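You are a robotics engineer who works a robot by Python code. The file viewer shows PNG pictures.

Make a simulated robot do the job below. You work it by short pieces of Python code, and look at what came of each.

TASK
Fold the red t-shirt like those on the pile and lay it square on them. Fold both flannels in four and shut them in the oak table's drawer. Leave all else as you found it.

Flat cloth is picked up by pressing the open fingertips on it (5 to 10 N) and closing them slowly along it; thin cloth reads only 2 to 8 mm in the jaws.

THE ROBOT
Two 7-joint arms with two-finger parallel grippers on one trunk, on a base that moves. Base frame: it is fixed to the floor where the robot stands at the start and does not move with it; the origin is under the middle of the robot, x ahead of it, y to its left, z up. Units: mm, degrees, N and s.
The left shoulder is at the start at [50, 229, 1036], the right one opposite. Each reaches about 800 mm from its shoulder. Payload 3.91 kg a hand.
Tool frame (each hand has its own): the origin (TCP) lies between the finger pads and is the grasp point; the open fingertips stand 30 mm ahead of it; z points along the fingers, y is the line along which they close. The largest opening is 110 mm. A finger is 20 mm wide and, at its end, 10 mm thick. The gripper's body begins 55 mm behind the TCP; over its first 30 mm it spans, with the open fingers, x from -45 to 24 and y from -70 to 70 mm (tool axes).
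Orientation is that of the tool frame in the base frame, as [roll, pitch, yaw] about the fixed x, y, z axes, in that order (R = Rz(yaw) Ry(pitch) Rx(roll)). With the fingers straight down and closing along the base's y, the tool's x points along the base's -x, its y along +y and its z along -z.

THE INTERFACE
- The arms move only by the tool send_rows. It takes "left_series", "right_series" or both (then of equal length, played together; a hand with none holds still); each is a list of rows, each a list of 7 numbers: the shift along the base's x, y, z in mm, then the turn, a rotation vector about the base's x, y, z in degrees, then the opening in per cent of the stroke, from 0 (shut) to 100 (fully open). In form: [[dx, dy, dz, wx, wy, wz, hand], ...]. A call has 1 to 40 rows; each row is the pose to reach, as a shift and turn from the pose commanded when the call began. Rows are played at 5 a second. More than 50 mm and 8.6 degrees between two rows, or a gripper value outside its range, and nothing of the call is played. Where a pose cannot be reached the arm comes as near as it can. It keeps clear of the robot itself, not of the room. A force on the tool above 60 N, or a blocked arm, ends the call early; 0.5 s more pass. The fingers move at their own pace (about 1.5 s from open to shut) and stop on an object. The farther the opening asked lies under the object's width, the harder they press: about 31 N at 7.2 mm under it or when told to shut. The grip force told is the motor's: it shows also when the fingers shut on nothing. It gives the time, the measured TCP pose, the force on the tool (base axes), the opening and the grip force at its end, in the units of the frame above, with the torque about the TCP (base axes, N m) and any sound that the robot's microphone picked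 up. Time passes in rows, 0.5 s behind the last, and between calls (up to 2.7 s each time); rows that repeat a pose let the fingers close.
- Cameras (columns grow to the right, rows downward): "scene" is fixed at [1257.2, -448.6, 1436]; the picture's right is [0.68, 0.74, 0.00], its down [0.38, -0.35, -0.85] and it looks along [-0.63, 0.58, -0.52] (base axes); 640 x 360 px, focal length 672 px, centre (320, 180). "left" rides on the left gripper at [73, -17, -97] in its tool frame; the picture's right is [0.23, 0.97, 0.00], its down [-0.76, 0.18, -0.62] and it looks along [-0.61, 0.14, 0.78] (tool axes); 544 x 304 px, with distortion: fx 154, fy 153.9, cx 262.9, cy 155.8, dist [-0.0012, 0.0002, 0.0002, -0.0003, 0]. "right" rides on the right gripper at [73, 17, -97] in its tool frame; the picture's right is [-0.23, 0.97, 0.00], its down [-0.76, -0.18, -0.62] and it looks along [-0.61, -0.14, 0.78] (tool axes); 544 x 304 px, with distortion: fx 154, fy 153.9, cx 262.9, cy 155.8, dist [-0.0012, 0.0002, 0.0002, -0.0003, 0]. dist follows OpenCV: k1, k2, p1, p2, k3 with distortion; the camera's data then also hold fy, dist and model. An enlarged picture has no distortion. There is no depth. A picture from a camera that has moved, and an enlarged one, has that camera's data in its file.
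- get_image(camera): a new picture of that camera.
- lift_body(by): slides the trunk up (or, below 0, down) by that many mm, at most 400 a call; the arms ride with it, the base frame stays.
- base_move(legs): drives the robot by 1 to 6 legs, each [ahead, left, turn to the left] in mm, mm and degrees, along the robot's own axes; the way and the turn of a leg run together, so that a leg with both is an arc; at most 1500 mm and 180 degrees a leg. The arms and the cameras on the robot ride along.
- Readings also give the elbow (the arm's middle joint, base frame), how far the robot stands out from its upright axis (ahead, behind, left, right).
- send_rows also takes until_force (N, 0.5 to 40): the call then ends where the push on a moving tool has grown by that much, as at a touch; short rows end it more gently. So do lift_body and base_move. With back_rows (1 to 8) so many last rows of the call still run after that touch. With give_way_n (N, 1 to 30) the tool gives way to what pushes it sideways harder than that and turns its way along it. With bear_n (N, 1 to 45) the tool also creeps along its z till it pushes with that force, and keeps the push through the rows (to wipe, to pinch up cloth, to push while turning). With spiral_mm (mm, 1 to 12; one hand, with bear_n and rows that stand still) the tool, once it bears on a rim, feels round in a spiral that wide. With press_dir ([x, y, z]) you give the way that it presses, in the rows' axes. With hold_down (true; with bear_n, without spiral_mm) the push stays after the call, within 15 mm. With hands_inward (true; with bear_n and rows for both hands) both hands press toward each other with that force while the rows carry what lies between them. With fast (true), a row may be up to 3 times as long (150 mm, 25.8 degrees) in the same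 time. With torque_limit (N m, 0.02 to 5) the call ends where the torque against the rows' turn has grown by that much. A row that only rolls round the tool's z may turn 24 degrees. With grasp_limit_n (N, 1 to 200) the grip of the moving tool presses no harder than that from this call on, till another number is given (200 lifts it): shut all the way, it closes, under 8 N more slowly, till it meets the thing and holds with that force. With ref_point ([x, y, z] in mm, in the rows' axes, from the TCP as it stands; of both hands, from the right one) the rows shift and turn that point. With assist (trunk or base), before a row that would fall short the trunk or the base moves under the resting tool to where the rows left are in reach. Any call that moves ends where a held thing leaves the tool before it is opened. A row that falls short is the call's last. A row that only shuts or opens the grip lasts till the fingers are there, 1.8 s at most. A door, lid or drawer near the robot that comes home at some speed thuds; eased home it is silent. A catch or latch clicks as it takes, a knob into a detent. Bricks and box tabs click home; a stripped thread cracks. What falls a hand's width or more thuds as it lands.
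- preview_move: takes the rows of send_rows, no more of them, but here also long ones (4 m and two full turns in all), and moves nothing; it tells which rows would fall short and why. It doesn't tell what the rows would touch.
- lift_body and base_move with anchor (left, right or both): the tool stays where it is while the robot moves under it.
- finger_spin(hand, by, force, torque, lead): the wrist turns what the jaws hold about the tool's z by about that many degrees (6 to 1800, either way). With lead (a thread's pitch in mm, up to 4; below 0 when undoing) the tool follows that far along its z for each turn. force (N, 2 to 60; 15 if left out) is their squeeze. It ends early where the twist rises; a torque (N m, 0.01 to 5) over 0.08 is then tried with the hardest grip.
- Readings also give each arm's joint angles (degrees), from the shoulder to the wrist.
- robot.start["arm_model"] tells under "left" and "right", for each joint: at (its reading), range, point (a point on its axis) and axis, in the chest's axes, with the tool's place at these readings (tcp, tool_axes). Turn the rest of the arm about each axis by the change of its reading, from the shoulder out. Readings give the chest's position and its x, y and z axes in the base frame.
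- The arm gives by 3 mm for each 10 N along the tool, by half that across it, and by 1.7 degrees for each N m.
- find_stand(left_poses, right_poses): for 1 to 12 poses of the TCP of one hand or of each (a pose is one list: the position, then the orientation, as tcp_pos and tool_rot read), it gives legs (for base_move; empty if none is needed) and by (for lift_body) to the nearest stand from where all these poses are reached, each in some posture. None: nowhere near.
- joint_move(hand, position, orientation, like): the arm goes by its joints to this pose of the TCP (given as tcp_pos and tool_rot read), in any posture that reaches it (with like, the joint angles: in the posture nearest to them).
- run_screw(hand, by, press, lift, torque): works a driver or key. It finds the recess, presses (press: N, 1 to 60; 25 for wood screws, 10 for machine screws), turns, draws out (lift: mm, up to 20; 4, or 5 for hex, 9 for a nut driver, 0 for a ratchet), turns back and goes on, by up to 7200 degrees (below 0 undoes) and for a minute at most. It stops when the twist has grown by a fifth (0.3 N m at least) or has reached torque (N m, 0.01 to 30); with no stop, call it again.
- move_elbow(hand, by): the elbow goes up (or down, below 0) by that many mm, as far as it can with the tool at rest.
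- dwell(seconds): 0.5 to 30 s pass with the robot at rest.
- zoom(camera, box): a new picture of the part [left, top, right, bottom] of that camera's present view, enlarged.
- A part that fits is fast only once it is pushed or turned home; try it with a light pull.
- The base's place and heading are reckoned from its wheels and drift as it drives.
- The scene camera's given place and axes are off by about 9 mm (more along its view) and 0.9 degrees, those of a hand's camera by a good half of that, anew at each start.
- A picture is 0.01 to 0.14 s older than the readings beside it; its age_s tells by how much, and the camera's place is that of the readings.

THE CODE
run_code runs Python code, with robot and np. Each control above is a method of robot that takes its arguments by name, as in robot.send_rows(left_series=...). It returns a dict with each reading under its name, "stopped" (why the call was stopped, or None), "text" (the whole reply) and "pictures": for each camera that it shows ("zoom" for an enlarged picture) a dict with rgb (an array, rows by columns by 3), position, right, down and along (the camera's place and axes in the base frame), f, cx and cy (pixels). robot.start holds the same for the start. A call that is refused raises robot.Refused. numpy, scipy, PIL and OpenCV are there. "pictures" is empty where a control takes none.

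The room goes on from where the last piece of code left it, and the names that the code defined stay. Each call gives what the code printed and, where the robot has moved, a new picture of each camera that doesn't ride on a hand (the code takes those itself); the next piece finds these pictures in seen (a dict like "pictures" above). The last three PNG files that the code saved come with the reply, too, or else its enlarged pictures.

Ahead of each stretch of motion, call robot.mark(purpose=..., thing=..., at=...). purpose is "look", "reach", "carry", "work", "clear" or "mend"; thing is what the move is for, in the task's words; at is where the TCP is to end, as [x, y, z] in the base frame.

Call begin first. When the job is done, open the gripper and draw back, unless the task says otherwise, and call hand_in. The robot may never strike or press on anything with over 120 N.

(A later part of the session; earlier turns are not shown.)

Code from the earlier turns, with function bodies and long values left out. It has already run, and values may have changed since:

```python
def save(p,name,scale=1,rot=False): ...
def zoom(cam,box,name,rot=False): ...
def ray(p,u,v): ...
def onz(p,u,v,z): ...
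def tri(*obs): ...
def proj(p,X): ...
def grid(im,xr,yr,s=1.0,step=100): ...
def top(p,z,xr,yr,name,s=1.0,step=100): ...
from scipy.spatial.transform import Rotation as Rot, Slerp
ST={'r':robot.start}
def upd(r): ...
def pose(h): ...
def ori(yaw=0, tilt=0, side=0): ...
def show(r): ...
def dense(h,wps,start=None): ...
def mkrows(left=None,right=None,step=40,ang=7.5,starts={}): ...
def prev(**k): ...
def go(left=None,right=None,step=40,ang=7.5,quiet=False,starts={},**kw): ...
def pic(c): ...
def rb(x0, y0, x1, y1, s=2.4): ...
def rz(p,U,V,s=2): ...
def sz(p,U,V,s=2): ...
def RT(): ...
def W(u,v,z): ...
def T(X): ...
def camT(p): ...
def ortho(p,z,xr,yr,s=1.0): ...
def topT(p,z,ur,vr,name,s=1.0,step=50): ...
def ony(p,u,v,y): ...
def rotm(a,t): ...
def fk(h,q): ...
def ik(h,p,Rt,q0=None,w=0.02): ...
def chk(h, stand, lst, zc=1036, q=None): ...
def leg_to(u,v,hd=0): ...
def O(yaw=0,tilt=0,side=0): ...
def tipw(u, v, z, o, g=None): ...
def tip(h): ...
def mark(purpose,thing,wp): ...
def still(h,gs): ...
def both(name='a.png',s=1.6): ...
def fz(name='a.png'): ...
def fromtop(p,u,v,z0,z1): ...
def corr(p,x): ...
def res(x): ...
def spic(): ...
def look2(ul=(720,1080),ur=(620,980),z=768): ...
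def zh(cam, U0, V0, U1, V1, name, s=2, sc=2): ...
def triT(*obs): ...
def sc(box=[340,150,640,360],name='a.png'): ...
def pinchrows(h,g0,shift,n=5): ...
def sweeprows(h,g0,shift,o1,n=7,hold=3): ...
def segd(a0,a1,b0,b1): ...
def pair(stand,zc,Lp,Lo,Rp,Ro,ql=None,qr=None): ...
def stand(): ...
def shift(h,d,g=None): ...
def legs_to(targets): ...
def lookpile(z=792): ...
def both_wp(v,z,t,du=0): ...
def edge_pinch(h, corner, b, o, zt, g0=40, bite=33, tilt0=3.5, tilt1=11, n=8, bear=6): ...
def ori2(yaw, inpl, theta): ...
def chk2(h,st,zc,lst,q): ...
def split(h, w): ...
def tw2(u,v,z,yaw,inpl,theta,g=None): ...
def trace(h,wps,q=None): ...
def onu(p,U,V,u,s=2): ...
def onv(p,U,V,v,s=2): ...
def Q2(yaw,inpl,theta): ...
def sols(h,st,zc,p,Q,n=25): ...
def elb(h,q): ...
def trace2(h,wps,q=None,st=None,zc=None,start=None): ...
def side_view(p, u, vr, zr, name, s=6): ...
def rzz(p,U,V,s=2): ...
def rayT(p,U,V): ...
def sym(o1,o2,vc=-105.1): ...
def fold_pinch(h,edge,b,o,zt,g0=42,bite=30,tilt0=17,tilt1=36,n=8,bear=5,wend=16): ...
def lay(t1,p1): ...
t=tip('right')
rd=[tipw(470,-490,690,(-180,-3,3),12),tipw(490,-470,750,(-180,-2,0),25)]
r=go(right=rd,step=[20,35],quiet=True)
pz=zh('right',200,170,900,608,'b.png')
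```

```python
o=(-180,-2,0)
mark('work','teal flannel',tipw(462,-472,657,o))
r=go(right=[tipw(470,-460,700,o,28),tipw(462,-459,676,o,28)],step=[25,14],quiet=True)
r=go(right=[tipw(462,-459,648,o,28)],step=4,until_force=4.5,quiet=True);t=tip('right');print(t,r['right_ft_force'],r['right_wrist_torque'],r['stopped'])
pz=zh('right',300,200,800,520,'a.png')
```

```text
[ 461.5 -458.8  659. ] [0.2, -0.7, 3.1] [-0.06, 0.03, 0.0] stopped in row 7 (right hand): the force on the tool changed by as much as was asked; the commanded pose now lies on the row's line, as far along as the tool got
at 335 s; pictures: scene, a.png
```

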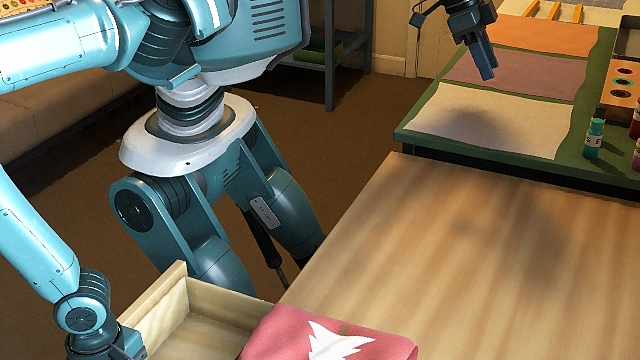

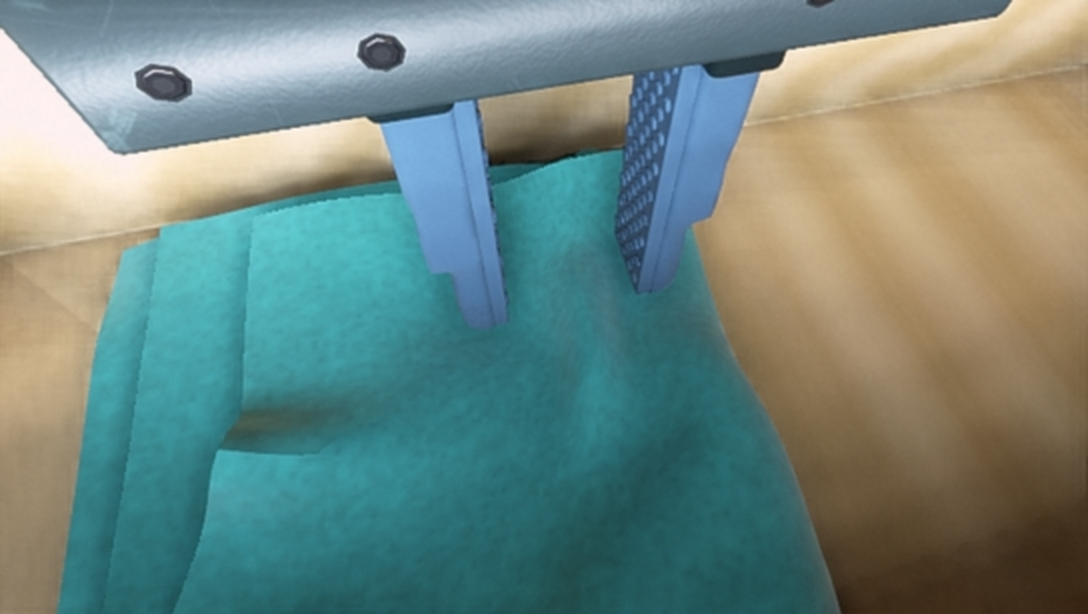

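```python
r=go(right=[tipw(t[0],t[1]-12,t[2]-0.5,o,50)],step=2.5,quiet=True);print(tip('right'),r['right_ft_force'],r['right_wrist_torque'],r['right_width'])
pz=zh('right',300,200,800,520,'a.png')
```

```text
[ 462.7 -469.2  658.1] [-0.7, 1.7, 3.3] [-0.03, 0.02, 0.01] 54.8
at 337 s; pictures: scene, a.png
```

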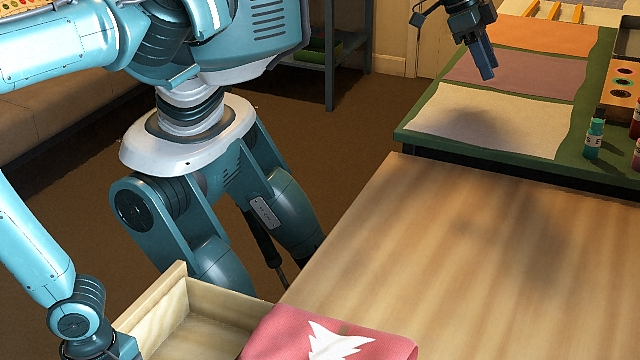

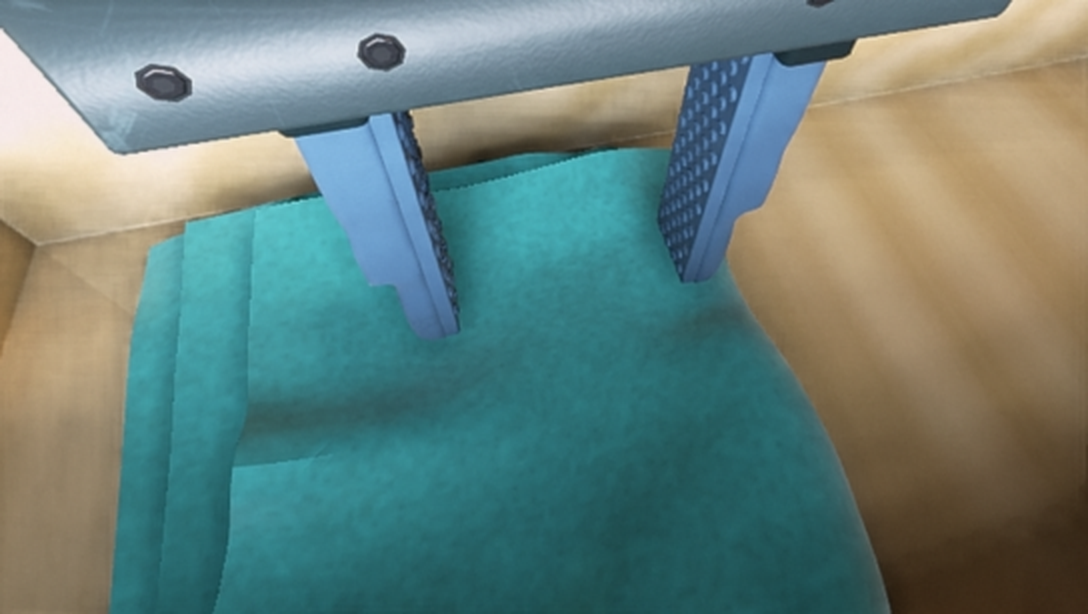

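```python
rd=[tipw(465,-470,690,o,50),tipw(490,-480,770,(-182,-2,0),45)]
mark('clear','teal flannel',rd[-1])
r=go(right=rd,step=[18,35],quiet=True)
pz=zh('right',200,170,900,608,'b.png')
topT(pz,660,(390,620),(-640,-340),'c.png',3.5)
ry=[tipw(550,-490,870,(-186,-4,0),42),tipw(700,-470,910,(-194,-12,0),40),tipw(860,-445,890,(-203,-20,0),40),tipw(950,-435,850,(-208,-24,0),40)]
trace2('right',ry+[tipw(987,-430,765,(-208,-24,-8),0)]);pv=prev(right=ry+[tipw(987,-430,765,(-208,-24,-8),0)],step=45)
```

```text
right 1 [ 48. 128. -80. 126. -84.  52.   5.] err 0 elbow [ 285. -463. 1255.] wrist [ 535. -488. 1089.]
right 2 [ 48. 106. -59. 117. -91.  66.  29.] err 0 elbow [ 366. -507. 1192.] wrist [ 656. -459. 1125.]
right 3 [  55.   74.  -54.   97. -113.   78.   44.] err 0 elbow [ 502. -498. 1088.] wrist [ 791. -416. 1097.]
right 4 [  59.   56.  -58.   77. -124.   74.   45.] err 0 elbow [ 577. -454. 1050.] wrist [ 871. -393. 1051.]
right 5 [  54.   47.  -57.   58. -120.   57.   34.] err 0 elbow [ 598. -422. 1015.] wrist [ 894. -415.  964.]
17 rows: every row is in reach
at 338 s; pictures: scene, b.png, c.png
```

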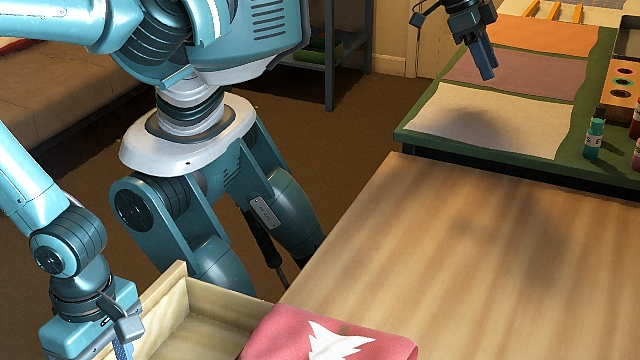

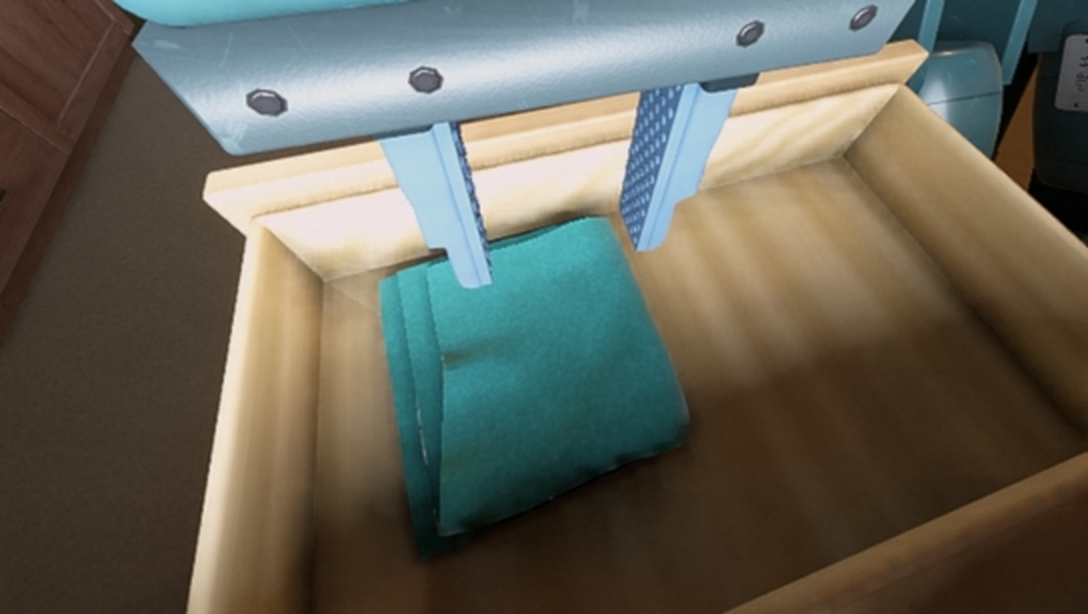

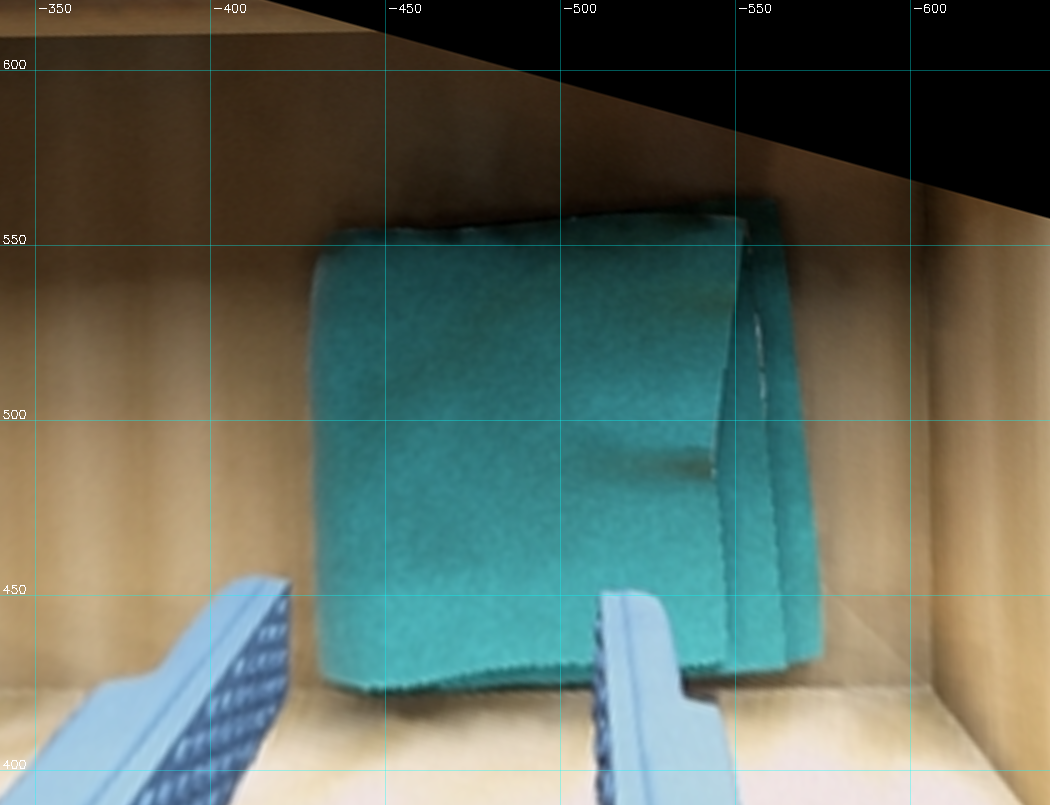

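```python
ry=[tipw(550,-490,870,(-186,-4,0),42),tipw(700,-470,910,(-194,-10,0),40),tipw(860,-445,890,(-203,-16,0),40),tipw(965,-435,845,(-208,-18,0),40)]
mark('reach','yellow flannel',tipw(987,-430,765,(-208,-18,0)))
r=go(right=ry,step=45)
b=pic('right');save(b,'b.png',2,True)
topT(b,761,(900,1150),(-540,-260),'c.png',3.5)
```

```text
t 341.3 stopped: None
left [592.0, 544.5, 971.5] [179.9, 27.9, -152.3] F [0.2, 0.4, -0.1] w 44.1 g 0.0 q [98.2, 68.8, -98.3, 137.2, 64.5, -79.8, 76.0] el [287.9, 702.0, 1153.0]
right [1049.2, -28.0, 872.4] [180.0, -17.8, -4.9] F [0.0, -0.3, -0.3] w 45.5 g 0.1 q [61.7, 49.2, -54.7, 63.2, -122.4, 78.6, 36.4] el [724.0, -160.0, 1045.0]
base [324.7, 161.9, 22.7] chest [322.0, 161.1, 1136.7] out [640.0, 300.0, 570.0, 520.0]
  > right joints allow a turn about the tool's z of: [140.0, -210.0]
  > stops so far: 1
at 341 s; pictures: scene, b.png, c.png
```

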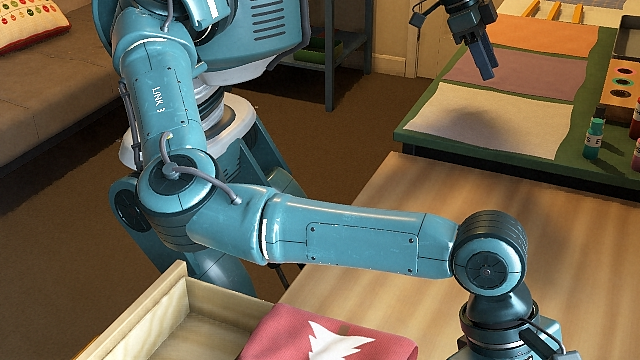

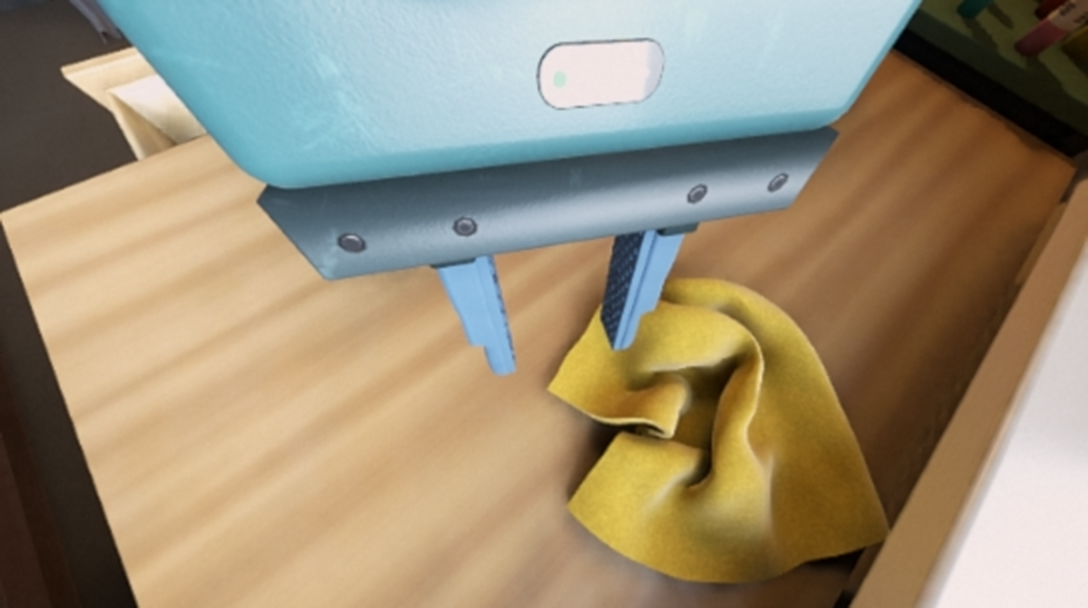

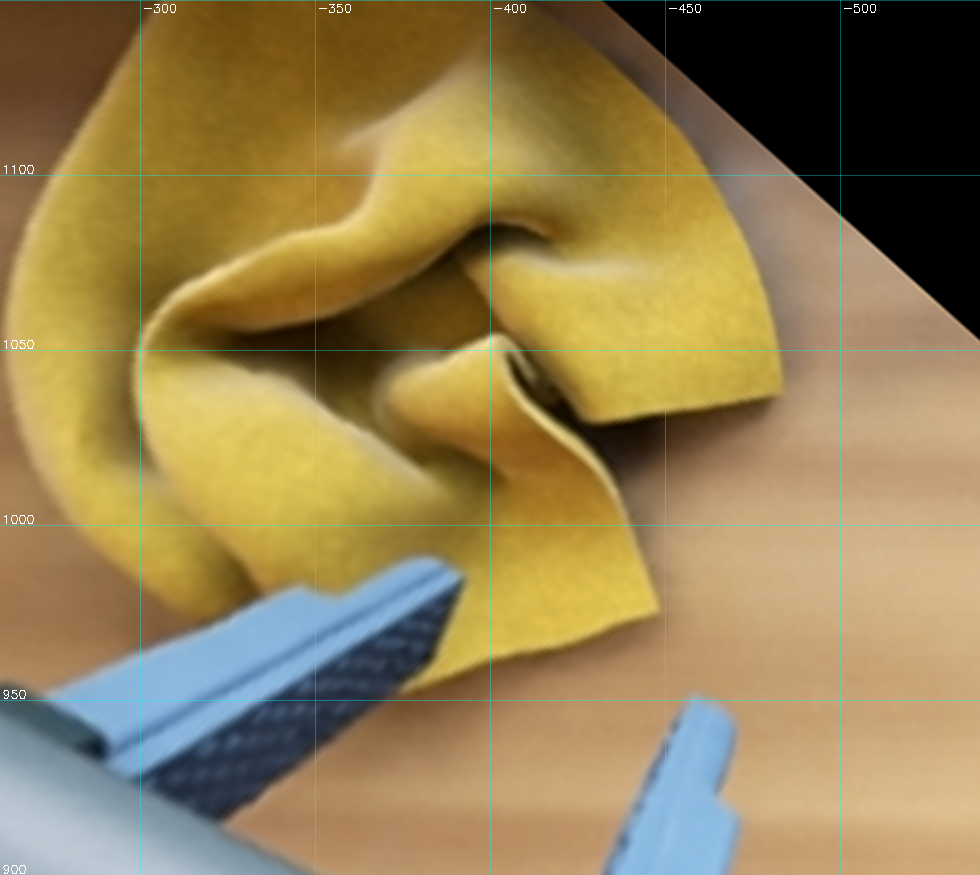

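```python
pv=prev(right=[tipw(981,-438,790,(-207,-12,-3.5),40),tipw(981,-438,762,(-207,-12,-3.5),40),tipw(991,-419,760,(-207,-12,-11),0)])
if 'every row' in pv['text']:
    r=go(right=[tipw(979,-438,795,(-207,-13,-3),40)],step=28,quiet=True)
    b=pic('right');topT(b,761,(930,1060),(-500,-360),'c.png',6)
    print(tip('right'))
```

```text
4 rows: every row is in reach
[ 978.6 -438.   795.5]
at 342 s; pictures: scene, c.png
```

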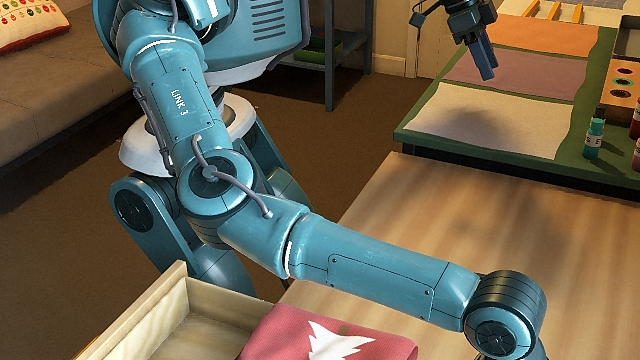

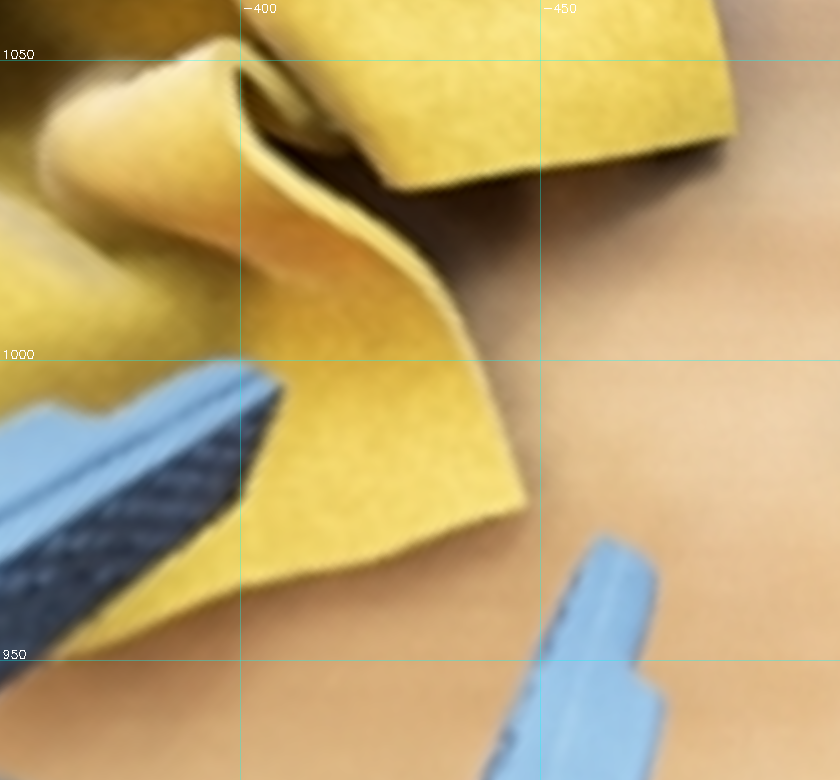

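```python
r=edge_pinch('right',(976,-447),(0.45,0.89),(-207,-12,-1),758,g0=40,bite=33)
pz=zh('right',380,220,780,480,'a.png')
```

```text
touch [ 981.3 -438.1  759.8] [1.8, -1.1, 3.0]
closed [ 990.5 -420.   759.7] 4.9 9.3 [-0.7, -2.4, 5.0]
at 346 s; pictures: scene, a.png
```

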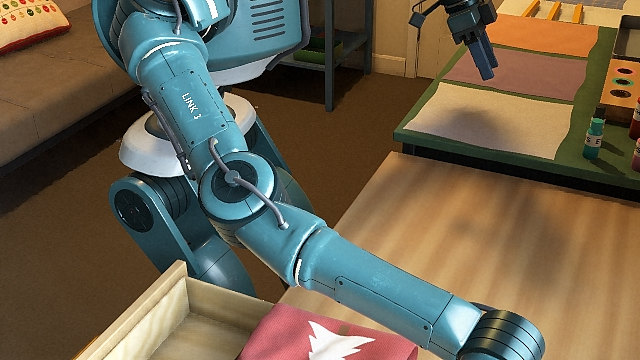

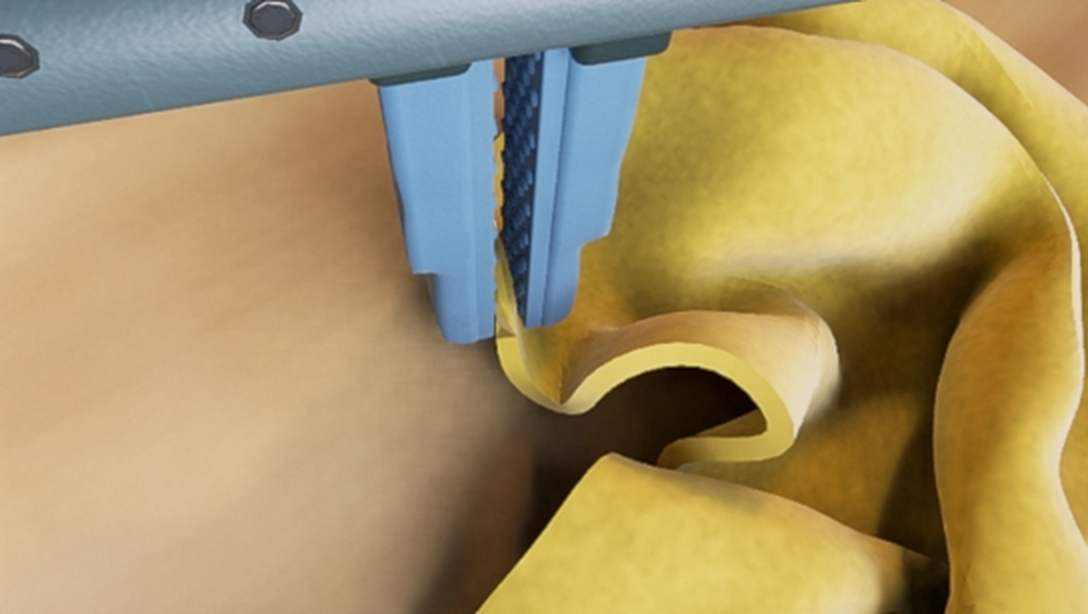

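```python
mark('work','yellow flannel',tipw(915,-20,1150,(-280,0,0)))
r=go(right=[tipw(990,-419,766,(-207,-12,-11),0),tipw(990,-419,775,(-207,-12,-10),0)],step=4,quiet=True);print(r['right_width'],r['right_grasp_force'])
rw=[tipw(988,-400,870,(-214,-12,-6),0),tipw(968,-300,1020,(-236,-9,0),0),tipw(935,-140,1130,(-264,-3,0),0),tipw(915,-30,1150,(-280,0,0),0)]
lw=[tipw(770,265,948,(5,33,0),40),tipw(778,225,950,(5,46,0),42),tipw(790,170,950,(5,62,0),44),tipw(800,130,948,(5,72,0),45)]
trace2('right',rw);trace2('left',lw)
pv=prev(left=lw,right=rw,step=[30,35,35,22])
```

```text
4.9 8.6
right 1 [  68.   42.  -54.   54. -118.   84.   39.] err 0 elbow [ 638. -402. 1057.] wrist [ 937. -394. 1084.]
right 2 [  84.   32.  -55.   59. -122.  112.   73.] err 0 elbow [ 684. -354. 1121.] wrist [ 949. -271. 1237.]
right 3 [110.  17. -85.  51. -85. 112. 119.] err 0 elbow [ 695. -277. 1242.] wrist [ 934. -129. 1350.]
right 4 [112.   4. -83.  44. -80. 112. 143.] err 0 elbow [ 699. -205. 1256.] wrist [ 915.  -30. 1370.]
left 1 [ 98.  68. -99. 141.  58. -80.  81.] err 2 elbow [ 544.  534. 1151.] wrist [ 654.  254. 1133.]
left 2 [  93.   56. -102.  141.   39.  -86.   95.] err 23 elbow [ 602.  499. 1143.] wrist [ 646.  204. 1103.]
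left 3 [  71.   41.  -95.  141.    6. -105.   97.] err 24 elbow [ 644.  442. 1054.] wrist [ 608.  144. 1048.]
left 4 [  67.   33. -100.  137.  -10. -110.   97.] err 10 elbow [ 661.  404. 1028.] wrist [ 592.  112. 1016.]
22 rows: left hand would fall short: row 8, 9, 10, 11, 12, 13, 14, 15, 16 (row 8: joint 4 at its end (1 is at the shoulder); short by 3.0 mm and 1.0 degrees; another posture of the arm reaches the last pose; with assist the robot looks for a place from which the rows are in reach)
at 348 s; pictures: scene
```

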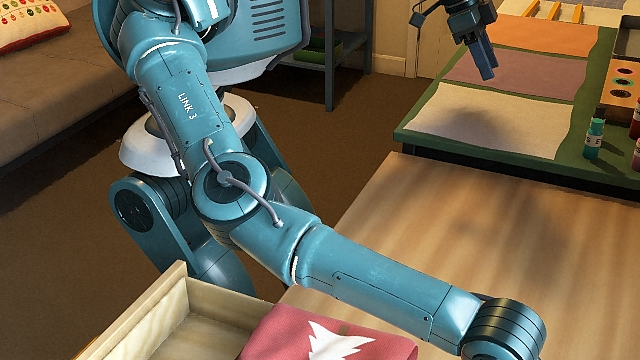

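```python
rr_=robot.get_image(camera='right')
print({k:v for k,v in rr_.items() if 'right' in k and ('width' in k or 'grasp' in k)}, rr_['text'][:600])
print(pv['text'][-900:])
pz=zh('right',380,220,780,480,'a.png')
```

```text
{} taken
left hand would fall short: row 8, 9, 10, 11, 12, 13, 14, 15, 16 (row 8: joint 4 at its end (1 is at the shoulder); short by 3.0 mm and 1.0 degrees; another posture of the arm reaches the last pose; with assist the robot looks for a place from which the rows are in reach)
at 348 s; pictures: a.png
```

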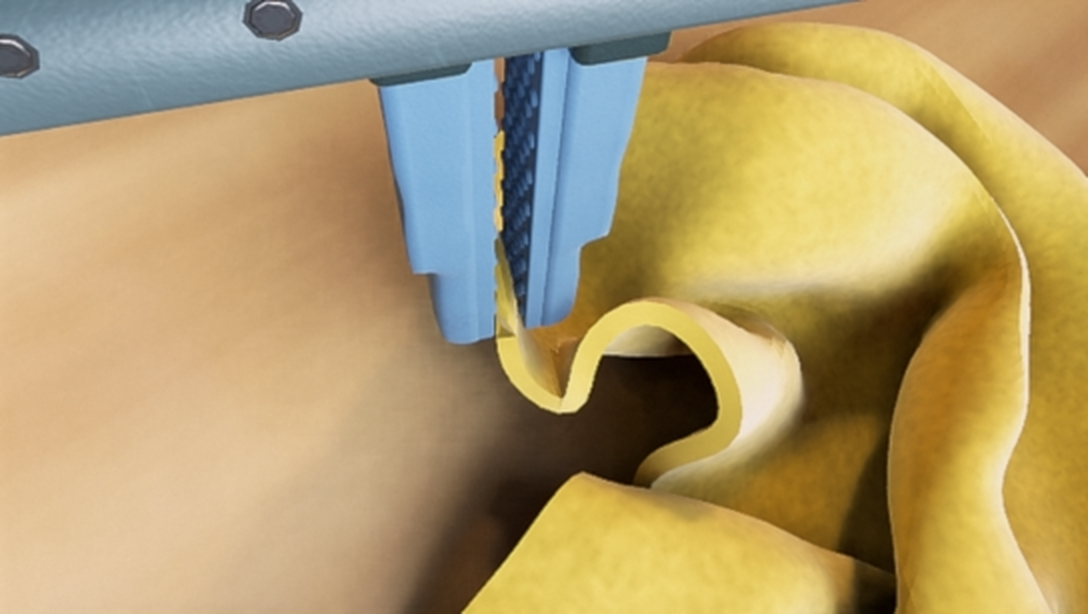

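```python
r=upd(robot.send_rows(right_series=still('right',[0]),grasp_limit_n=200));print(r['right_width'],r['right_grasp_force'],r['clock'])
```

```text
4.9 8.4 348.3
at 348 s; pictures: scene
```

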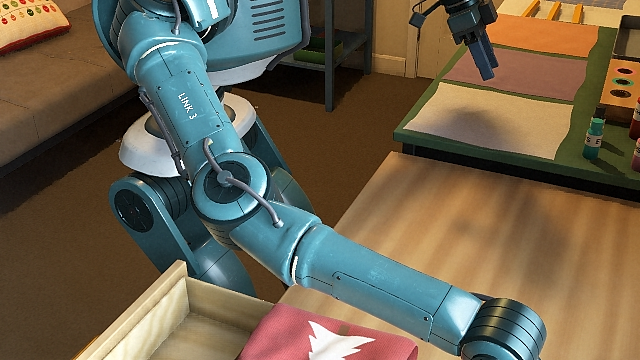

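```python
r=upd(robot.send_rows(right_series=still('right',[0,0]),grasp_limit_n=28));print(r['right_width'],r['right_grasp_force'],r['clock'])
```

```text
4.9 8.4 348.8
at 349 s; pictures: scene
```

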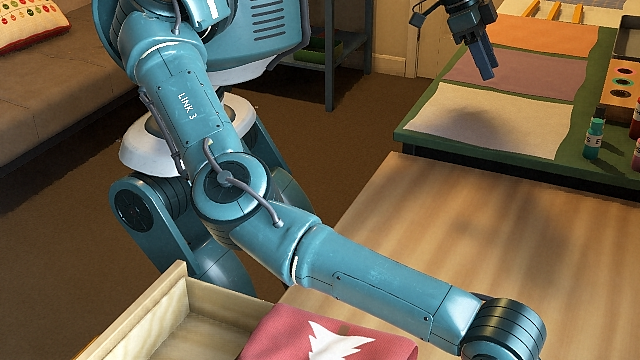

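```python
lw=[tipw(782,262,940,(4,32,0),40),tipw(802,230,932,(2,40,0),42),tipw(820,195,926,(-2,48,0),44),tipw(832,170,924,(-5,54,0),45)]
rw=[tipw(988,-400,870,(-214,-12,-6),0),tipw(968,-300,1020,(-236,-12,0),0),tipw(932,-140,1125,(-264,-3,5),0),tipw(910,-30,1145,(-280,0,0),0)]
pv=prev(left=lw,right=rw,step=[30,35,35,22])
if 'every row' in pv['text']:
    r=go(left=lw,right=rw,step=[30,35,35,22],grasp_limit_n=200)
    p=sc([400,0,640,330],'a.png')
    a,b=both('b.png',2)
```

```text
22 rows: every row is in reach
t 353.7 stopped: None
left [678.7, 470.7, 941.4] [-179.8, 53.8, -162.0] F [0.3, 0.4, 0.3] w 50.2 g 0.1 q [85.3, 49.6, -104.9, 135.3, 19.6, -77.6, 94.3] el [388.9, 681.1, 1113.9]
right [851.1, 323.2, 1175.0] [180.0, 0.2, -77.7] F [0.3, 0.3, -0.5] w 4.6 g 8.3 q [116.1, 5.6, -93.9, 46.8, -69.7, 106.5, 144.0] el [719.0, 68.9, 1272.0]
base [324.7, 161.9, 22.7] chest [322.1, 160.9, 1137.0] out [610.0, 300.0, 520.0, 300.0]
  > left joints allow a turn about the tool's z of: [300.0, -160.0]
  > right joints allow a turn about the tool's z of: [30.0, -310.0]
  > stops so far: 1
at 354 s; pictures: scene, a.png, b.png
```

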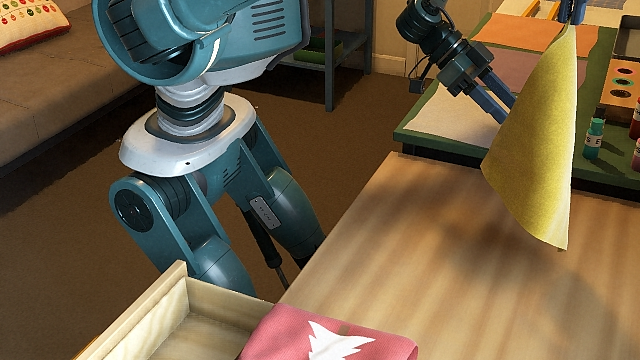

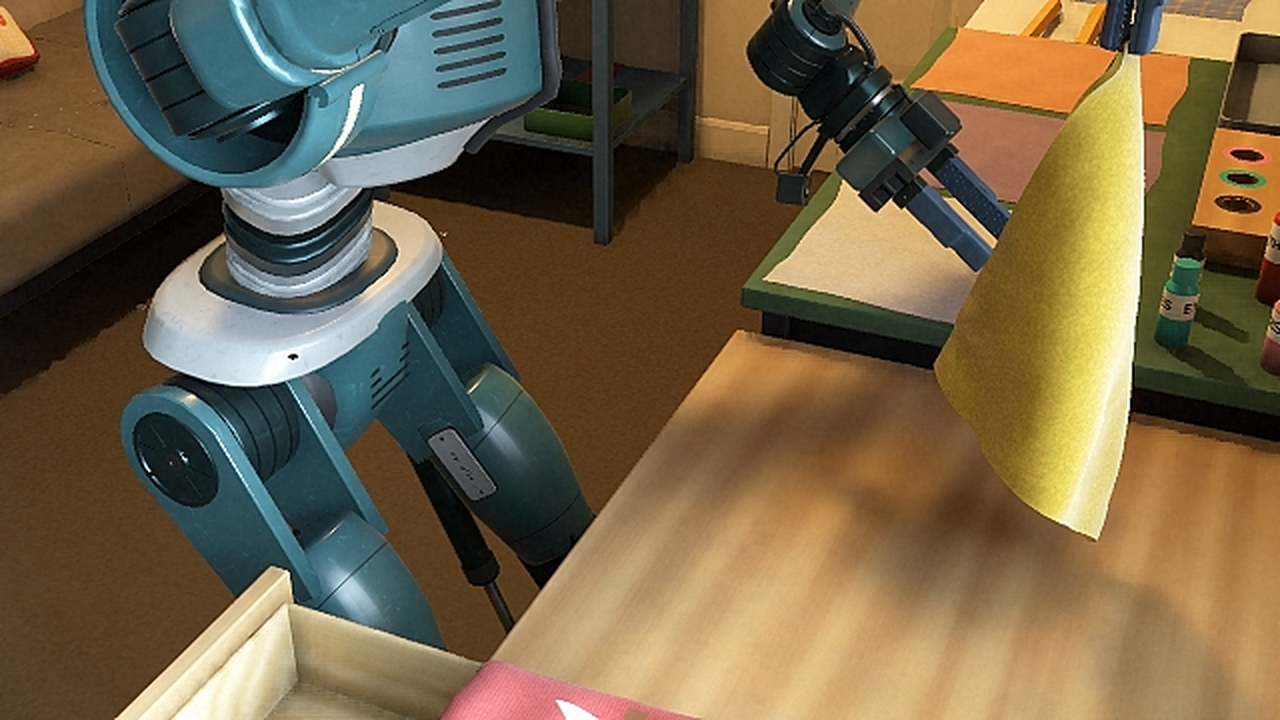

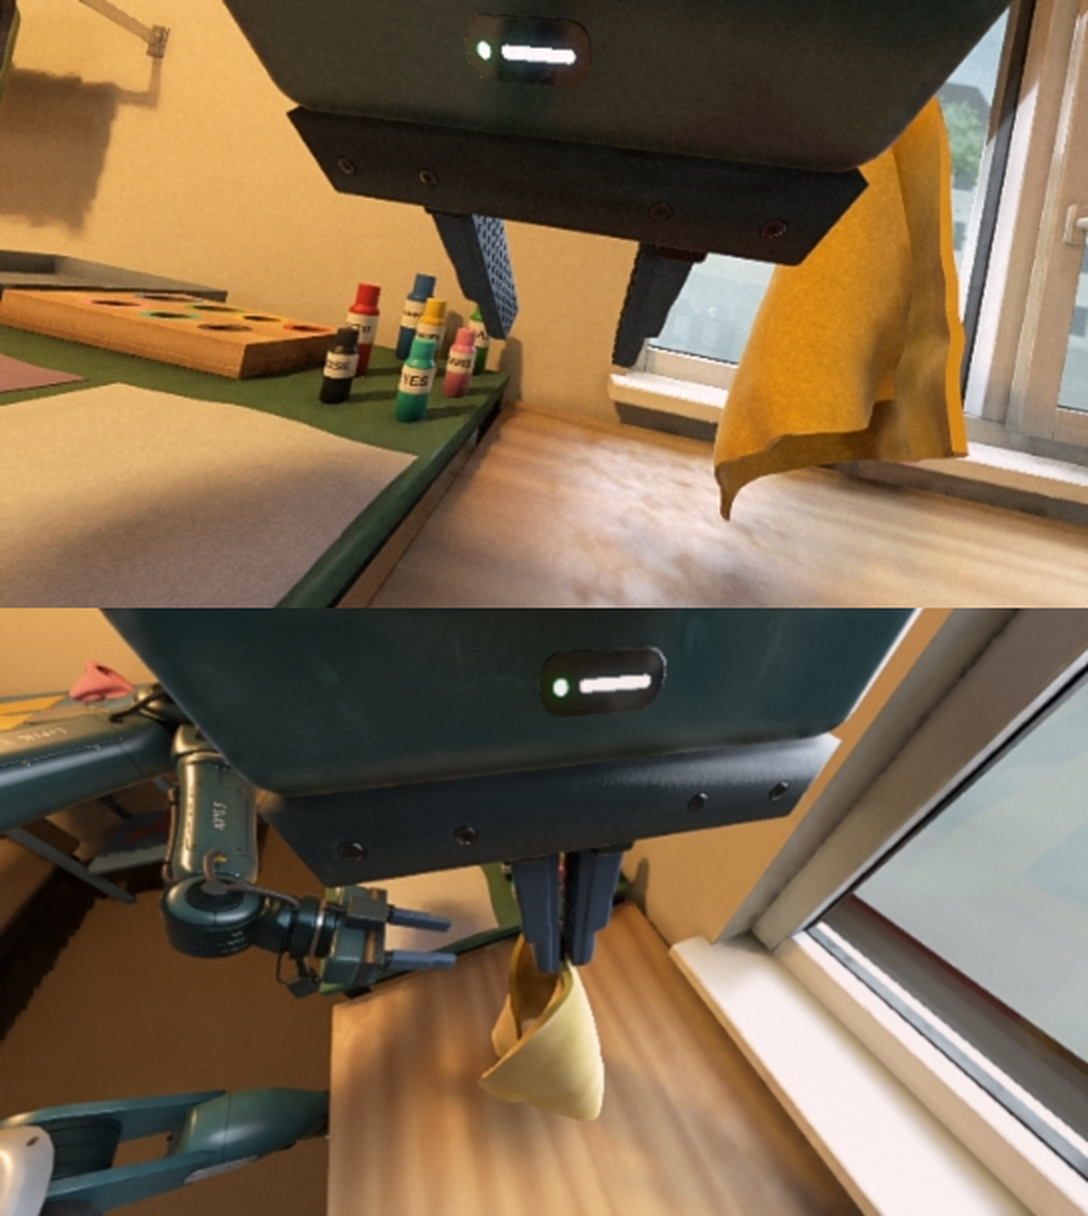

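```python
pr=zh('right',420,300,680,540,'b.png')
pl=zh('left',680,200,1020,540,'c.png')
p=sc([450,100,610,270],'a.png')
```

```text
at 358 s; pictures: b.png, c.png, a.png
```

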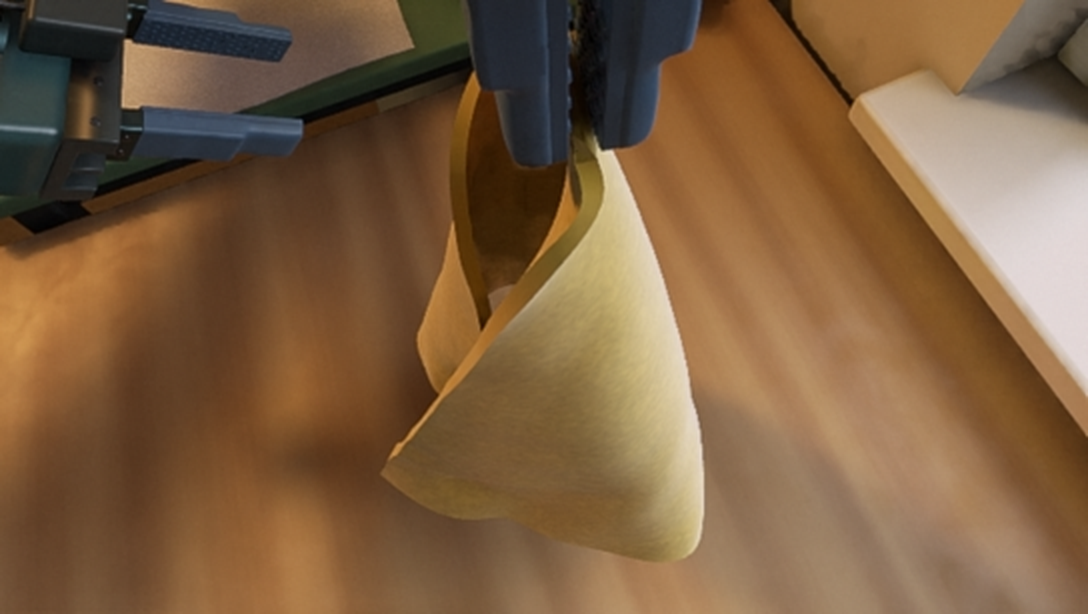

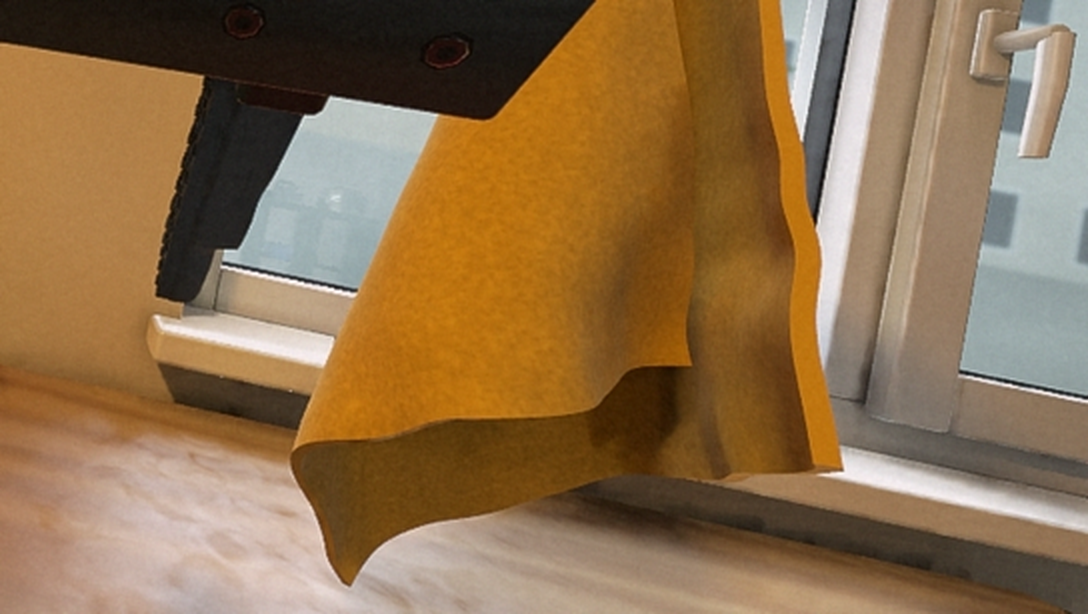

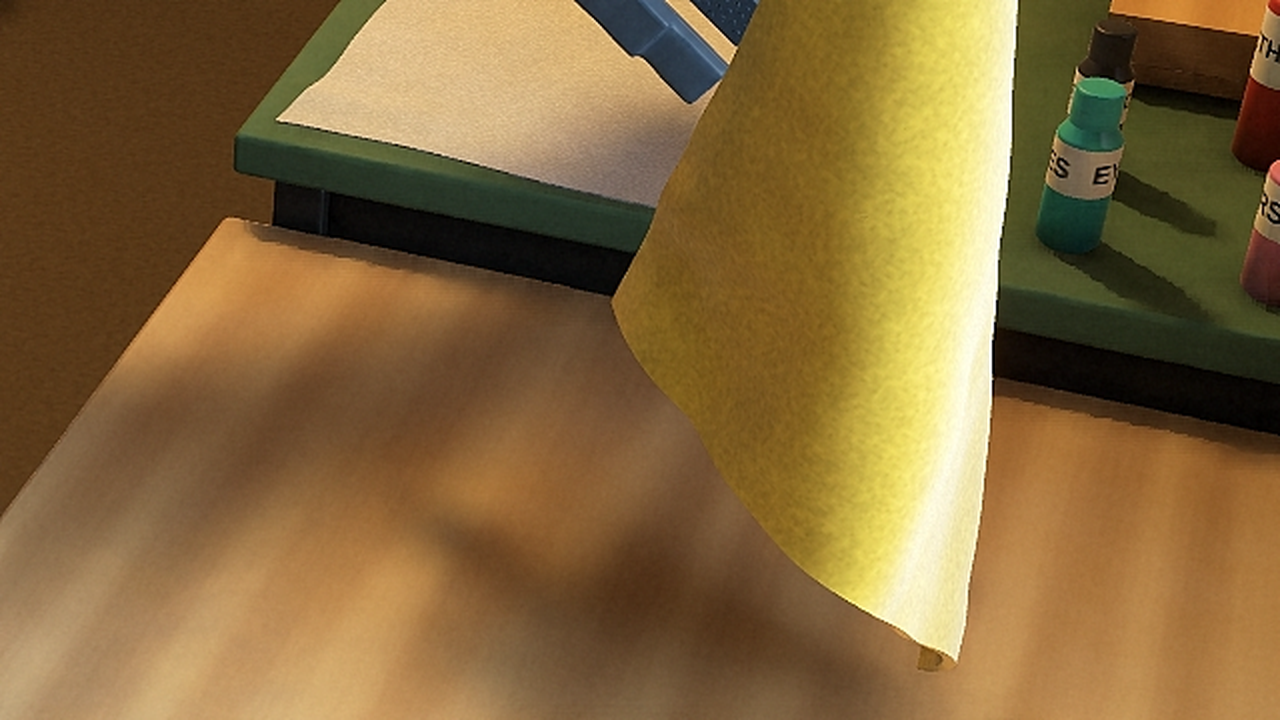

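```python
print('B',triT(rzz(pr,383,472),sz(p,613,302)),triT(rzz(pr,383,472),rzz(pl,830,470)),triT(sz(p,613,302),rzz(pl,830,470)))
print('D',triT(rzz(pr,484,330),rzz(pl,691,365)))
print('C',triT(sz(p,925,668),rzz(pl,348,585)))
def match(p1,q1,p2,poly):
    best=None
    P=np.array(poly,float)
    for i in range(len(P)-1):
        for t in np.linspace(0,1,20):
            q=P[i]+(P[i+1]-P[i])*t;X,e=triT(p1(*q1),p2(*q))
            if best is None or max(e)<best[0]: best=(max(e),X)
    return best
for q in [(420,503),(460,517),(505,518),(600,550)]:
    print('lower edge',q,match(lambda U,V:rzz(pr,U,V),q,lambda U,V:sz(p,U,V),[(613,302),(645,370),(695,425),(745,505),(800,570),(895,627)]))
for q in [(440,400),(490,330),(540,268)]:
    print('upper edge',q,match(lambda U,V:rzz(pr,U,V),q,lambda U,V:sz(p,U,V),[(613,302),(660,205),(700,120),(755,5)]))
print(tip('right'))
```

```text
B (array([830., -27., 913.]), [0.1, 0.1]) (array([831., -24., 908.]), [2.6, 2.6]) (array([829., -18., 908.]), [0.7, 0.7])
D (array([873.,  -8., 927.]), [15.0, 15.0])
C (array([957.,   9., 776.]), [9.2, 9.2])
lower edge (420, 503) (0.2, array([840., -42., 910.]))
lower edge (460, 517) (0.2, array([852., -51., 900.]))
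lower edge (505, 518) (0.1, array([868., -58., 890.]))
lower edge (600, 550) (0.1, array([899., -82., 871.]))
upper edge (440, 400) (0.8, array([ 865.,  -42., 1037.]))
upper edge (490, 330) (10.8, array([ 874.,  -31., 1034.]))
upper edge (540, 268) (21.4, array([ 883.,  -24., 1035.]))
[ 909.9  -30.2 1145. ]
at 358 s; pictures: none, as the robot has not moved
```

```python
N=24;D=300
s_=np.arange(1,N+1)/N;e_=s_*s_*(3-2*s_)
Rrows=[[0,0,0,0,0,float(D*e),0.0] for e in e_]
lw=[tipw(850,165,932,(-45,62,0),42),tipw(872,135,940,(-92,68,0),40)]
Lr=mkrows(left=lw,step=40,ang=4)['left_series'];print(len(Lr))
Lr=(Lr+[Lr[-1]]*N)[:N] if len(Lr)<=N else None
trace2('left',lw+[tipw(868,25,915,(-97,70,0),40)])
pv=robot.preview_move(left_series=Lr,right_series=Rrows);print(pv['text'][:600])
```

```text
23
left 1 [  97.   67. -120.  124.   22.  -14.   63.] err 0 elbow [ 551.  531. 1145.] wrist [ 713.  302. 1035.]
left 2 [ 104.   42. -136.   81.   13.   55.   64.] err 0 elbow [ 649.  449. 1182.] wrist [ 879.  339. 1022.]
left 3 [  96.   28. -130.   77.   17.   50.   62.] err 0 elbow [ 693.  384. 1154.] wrist [893. 230. 990.]
every row is in reach
at 360 s; pictures: scene
```

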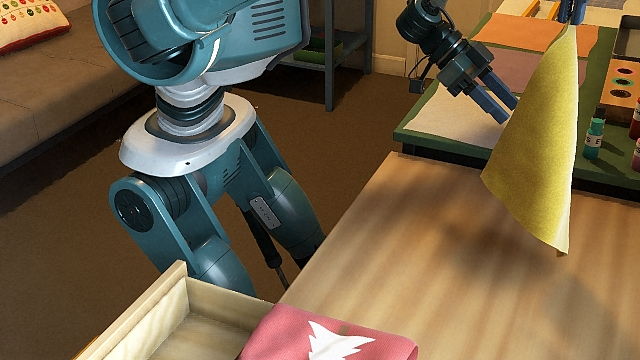

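```python
VL,VR=150,-100
chainL=lw+[tipw(868,25,915,(-97,70,0),40),tipw(850,70,950,(-70,62,0),0),tipw(780,115,1010,(-62,38,0),0),tw2(680,VL,1060,-90,0,0),tw2(725,VL,1015,-90,0,-8),tw2(815,VL,930,-90,0,-18),tw2(895,VL,840,-90,0,-22),tw2(840,VL,848,-90,0,8),tw2(745,VL,779,-90,0,40),tw2(705,VL,778,-90,0,18)]
trace2('left',chainL)
pv=prev(left=chainL,step=200,ang=30)
q0=np.array(ST['r']['right_joint angles']);q0[6]-=300
P0_,Q0_=pose('right');start=(P0_,Rot.from_euler('z',300,degrees=True)*Q0_)
chainR=[tipw(870,-55,1140,(-10,-5,0),0),tipw(790,-85,1110,(-50,-20,0),0),tw2(680,VR,1060,-90,-35,0),tw2(725,VR,1010,-90,-35,-8),tw2(815,VR,922,-90,-35,-18),tw2(895,VR,832,-90,-35,-22),tw2(840,VR,842,-90,-35,6),tw2(745,VR,776,-90,-35,35),tw2(705,VR,775,-90,-30,14)]
trace2('right',chainR,q=q0,start=start)
```

```text
left 1 [  97.   67. -120.  124.   22.  -14.   63.] err 0 elbow [ 551.  531. 1145.] wrist [ 713.  302. 1035.]
left 2 [ 104.   42. -136.   81.   13.   55.   64.] err 0 elbow [ 649.  449. 1182.] wrist [ 879.  339. 1022.]
left 3 [  96.   28. -130.   77.   17.   50.   62.] err 0 elbow [ 693.  384. 1154.] wrist [893. 230. 990.]
left 4 [ 112.   45. -134.  110.   23.   11.   67.] err 0 elbow [ 632.  460. 1209.] wrist [ 784.  253. 1053.]
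left 5 [ 144.   43. -144.  126.  -55.   24.  169.] err 3 elbow [ 563.  455. 1318.] wrist [ 721.  237. 1185.]
left 6 [ 155.   30. -131.  124.  -42.   68.  153.] err 0 elbow [ 541.  397. 1381.] wrist [ 680.  150. 1280.]
left 7 [ 142.   26. -134.  113.  -43.   69.  146.] err 0 elbow [ 599.  378. 1351.] wrist [ 756.  150. 1233.]
left 8 [ 119.   17. -135.   83.  -41.   75.  131.] err 0 elbow [ 682.  332. 1269.] wrist [ 883.  150. 1139.]
left 9 [  96.    5. -136.   43.  -40.   86.  115.] err 0 elbow [ 722.  264. 1154.] wrist [ 977.  150. 1044.]
left 10 [ 119.   16. -144.  102.  -72.   42.  157.] err 0 elbow [ 682.  330. 1271.] wrist [ 809.  150. 1066.]
left 11 [  44.   44.  -78.  130. -161.   87.  169.] err 24 elbow [578. 455. 970.] wrist [638. 161. 978.]
left 12 [  39.   41.  -71.  131. -148.   97.  168.] err 17 elbow [571. 441. 948.] wrist [637. 150. 987.]
16 rows: left hand would fall short: row 15, 16 (row 15: joint 5, 7 at its end (1 is at the shoulder); short by 21.0 mm and 5.0 degrees; another posture of the arm reaches the last pose; with assist the robot looks for a place from which the rows are in reach)
right 1 [ 118.   14.  -95.   61.  -63.  107. -120.] err 0 elbow [ 683. -262. 1277.] wrist [ 889.  -58. 1359.]
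right 2 [118.  35. -97.  88. -48.  95. -74.] err 0 elbow [ 647. -367. 1258.] wrist [ 838. -143. 1317.]
right 3 [ 121.   68. -101.  131.  -53.   64.  -30.] err 0 elbow [ 530. -484. 1204.] wrist [ 680. -226. 1240.]
right 4 [ 112.   61. -106.  119.  -52.   64.  -38.] err 0 elbow [ 569. -466. 1195.] wrist [ 750. -226. 1188.]
right 5 [  97.   45. -108.   90.  -45.   68.  -54.] err 0 elbow [ 643. -412. 1158.] wrist [ 871. -226. 1093.]
right 6 [  83.   26. -106.   51.  -41.   78.  -70.] err 0 elbow [ 695. -325. 1095.] wrist [ 962. -226.  999.]
right 7 [  91.   49. -113.   99.  -65.   40.  -58.] err 0 elbow [ 628. -428. 1133.] wrist [ 821. -226. 1021.]
right 8 [  53.   65.  -96.  126. -161.   26.   -8.] err 0 elbow [ 529. -477. 1045.] wrist [ 642. -226.  924.]
right 9 [  67.   63. -104.  128. -126.   38.  -19.] err 0 elbow [ 557. -471. 1069.] wrist [ 659. -210.  960.]
at 360 s; pictures: scene
```

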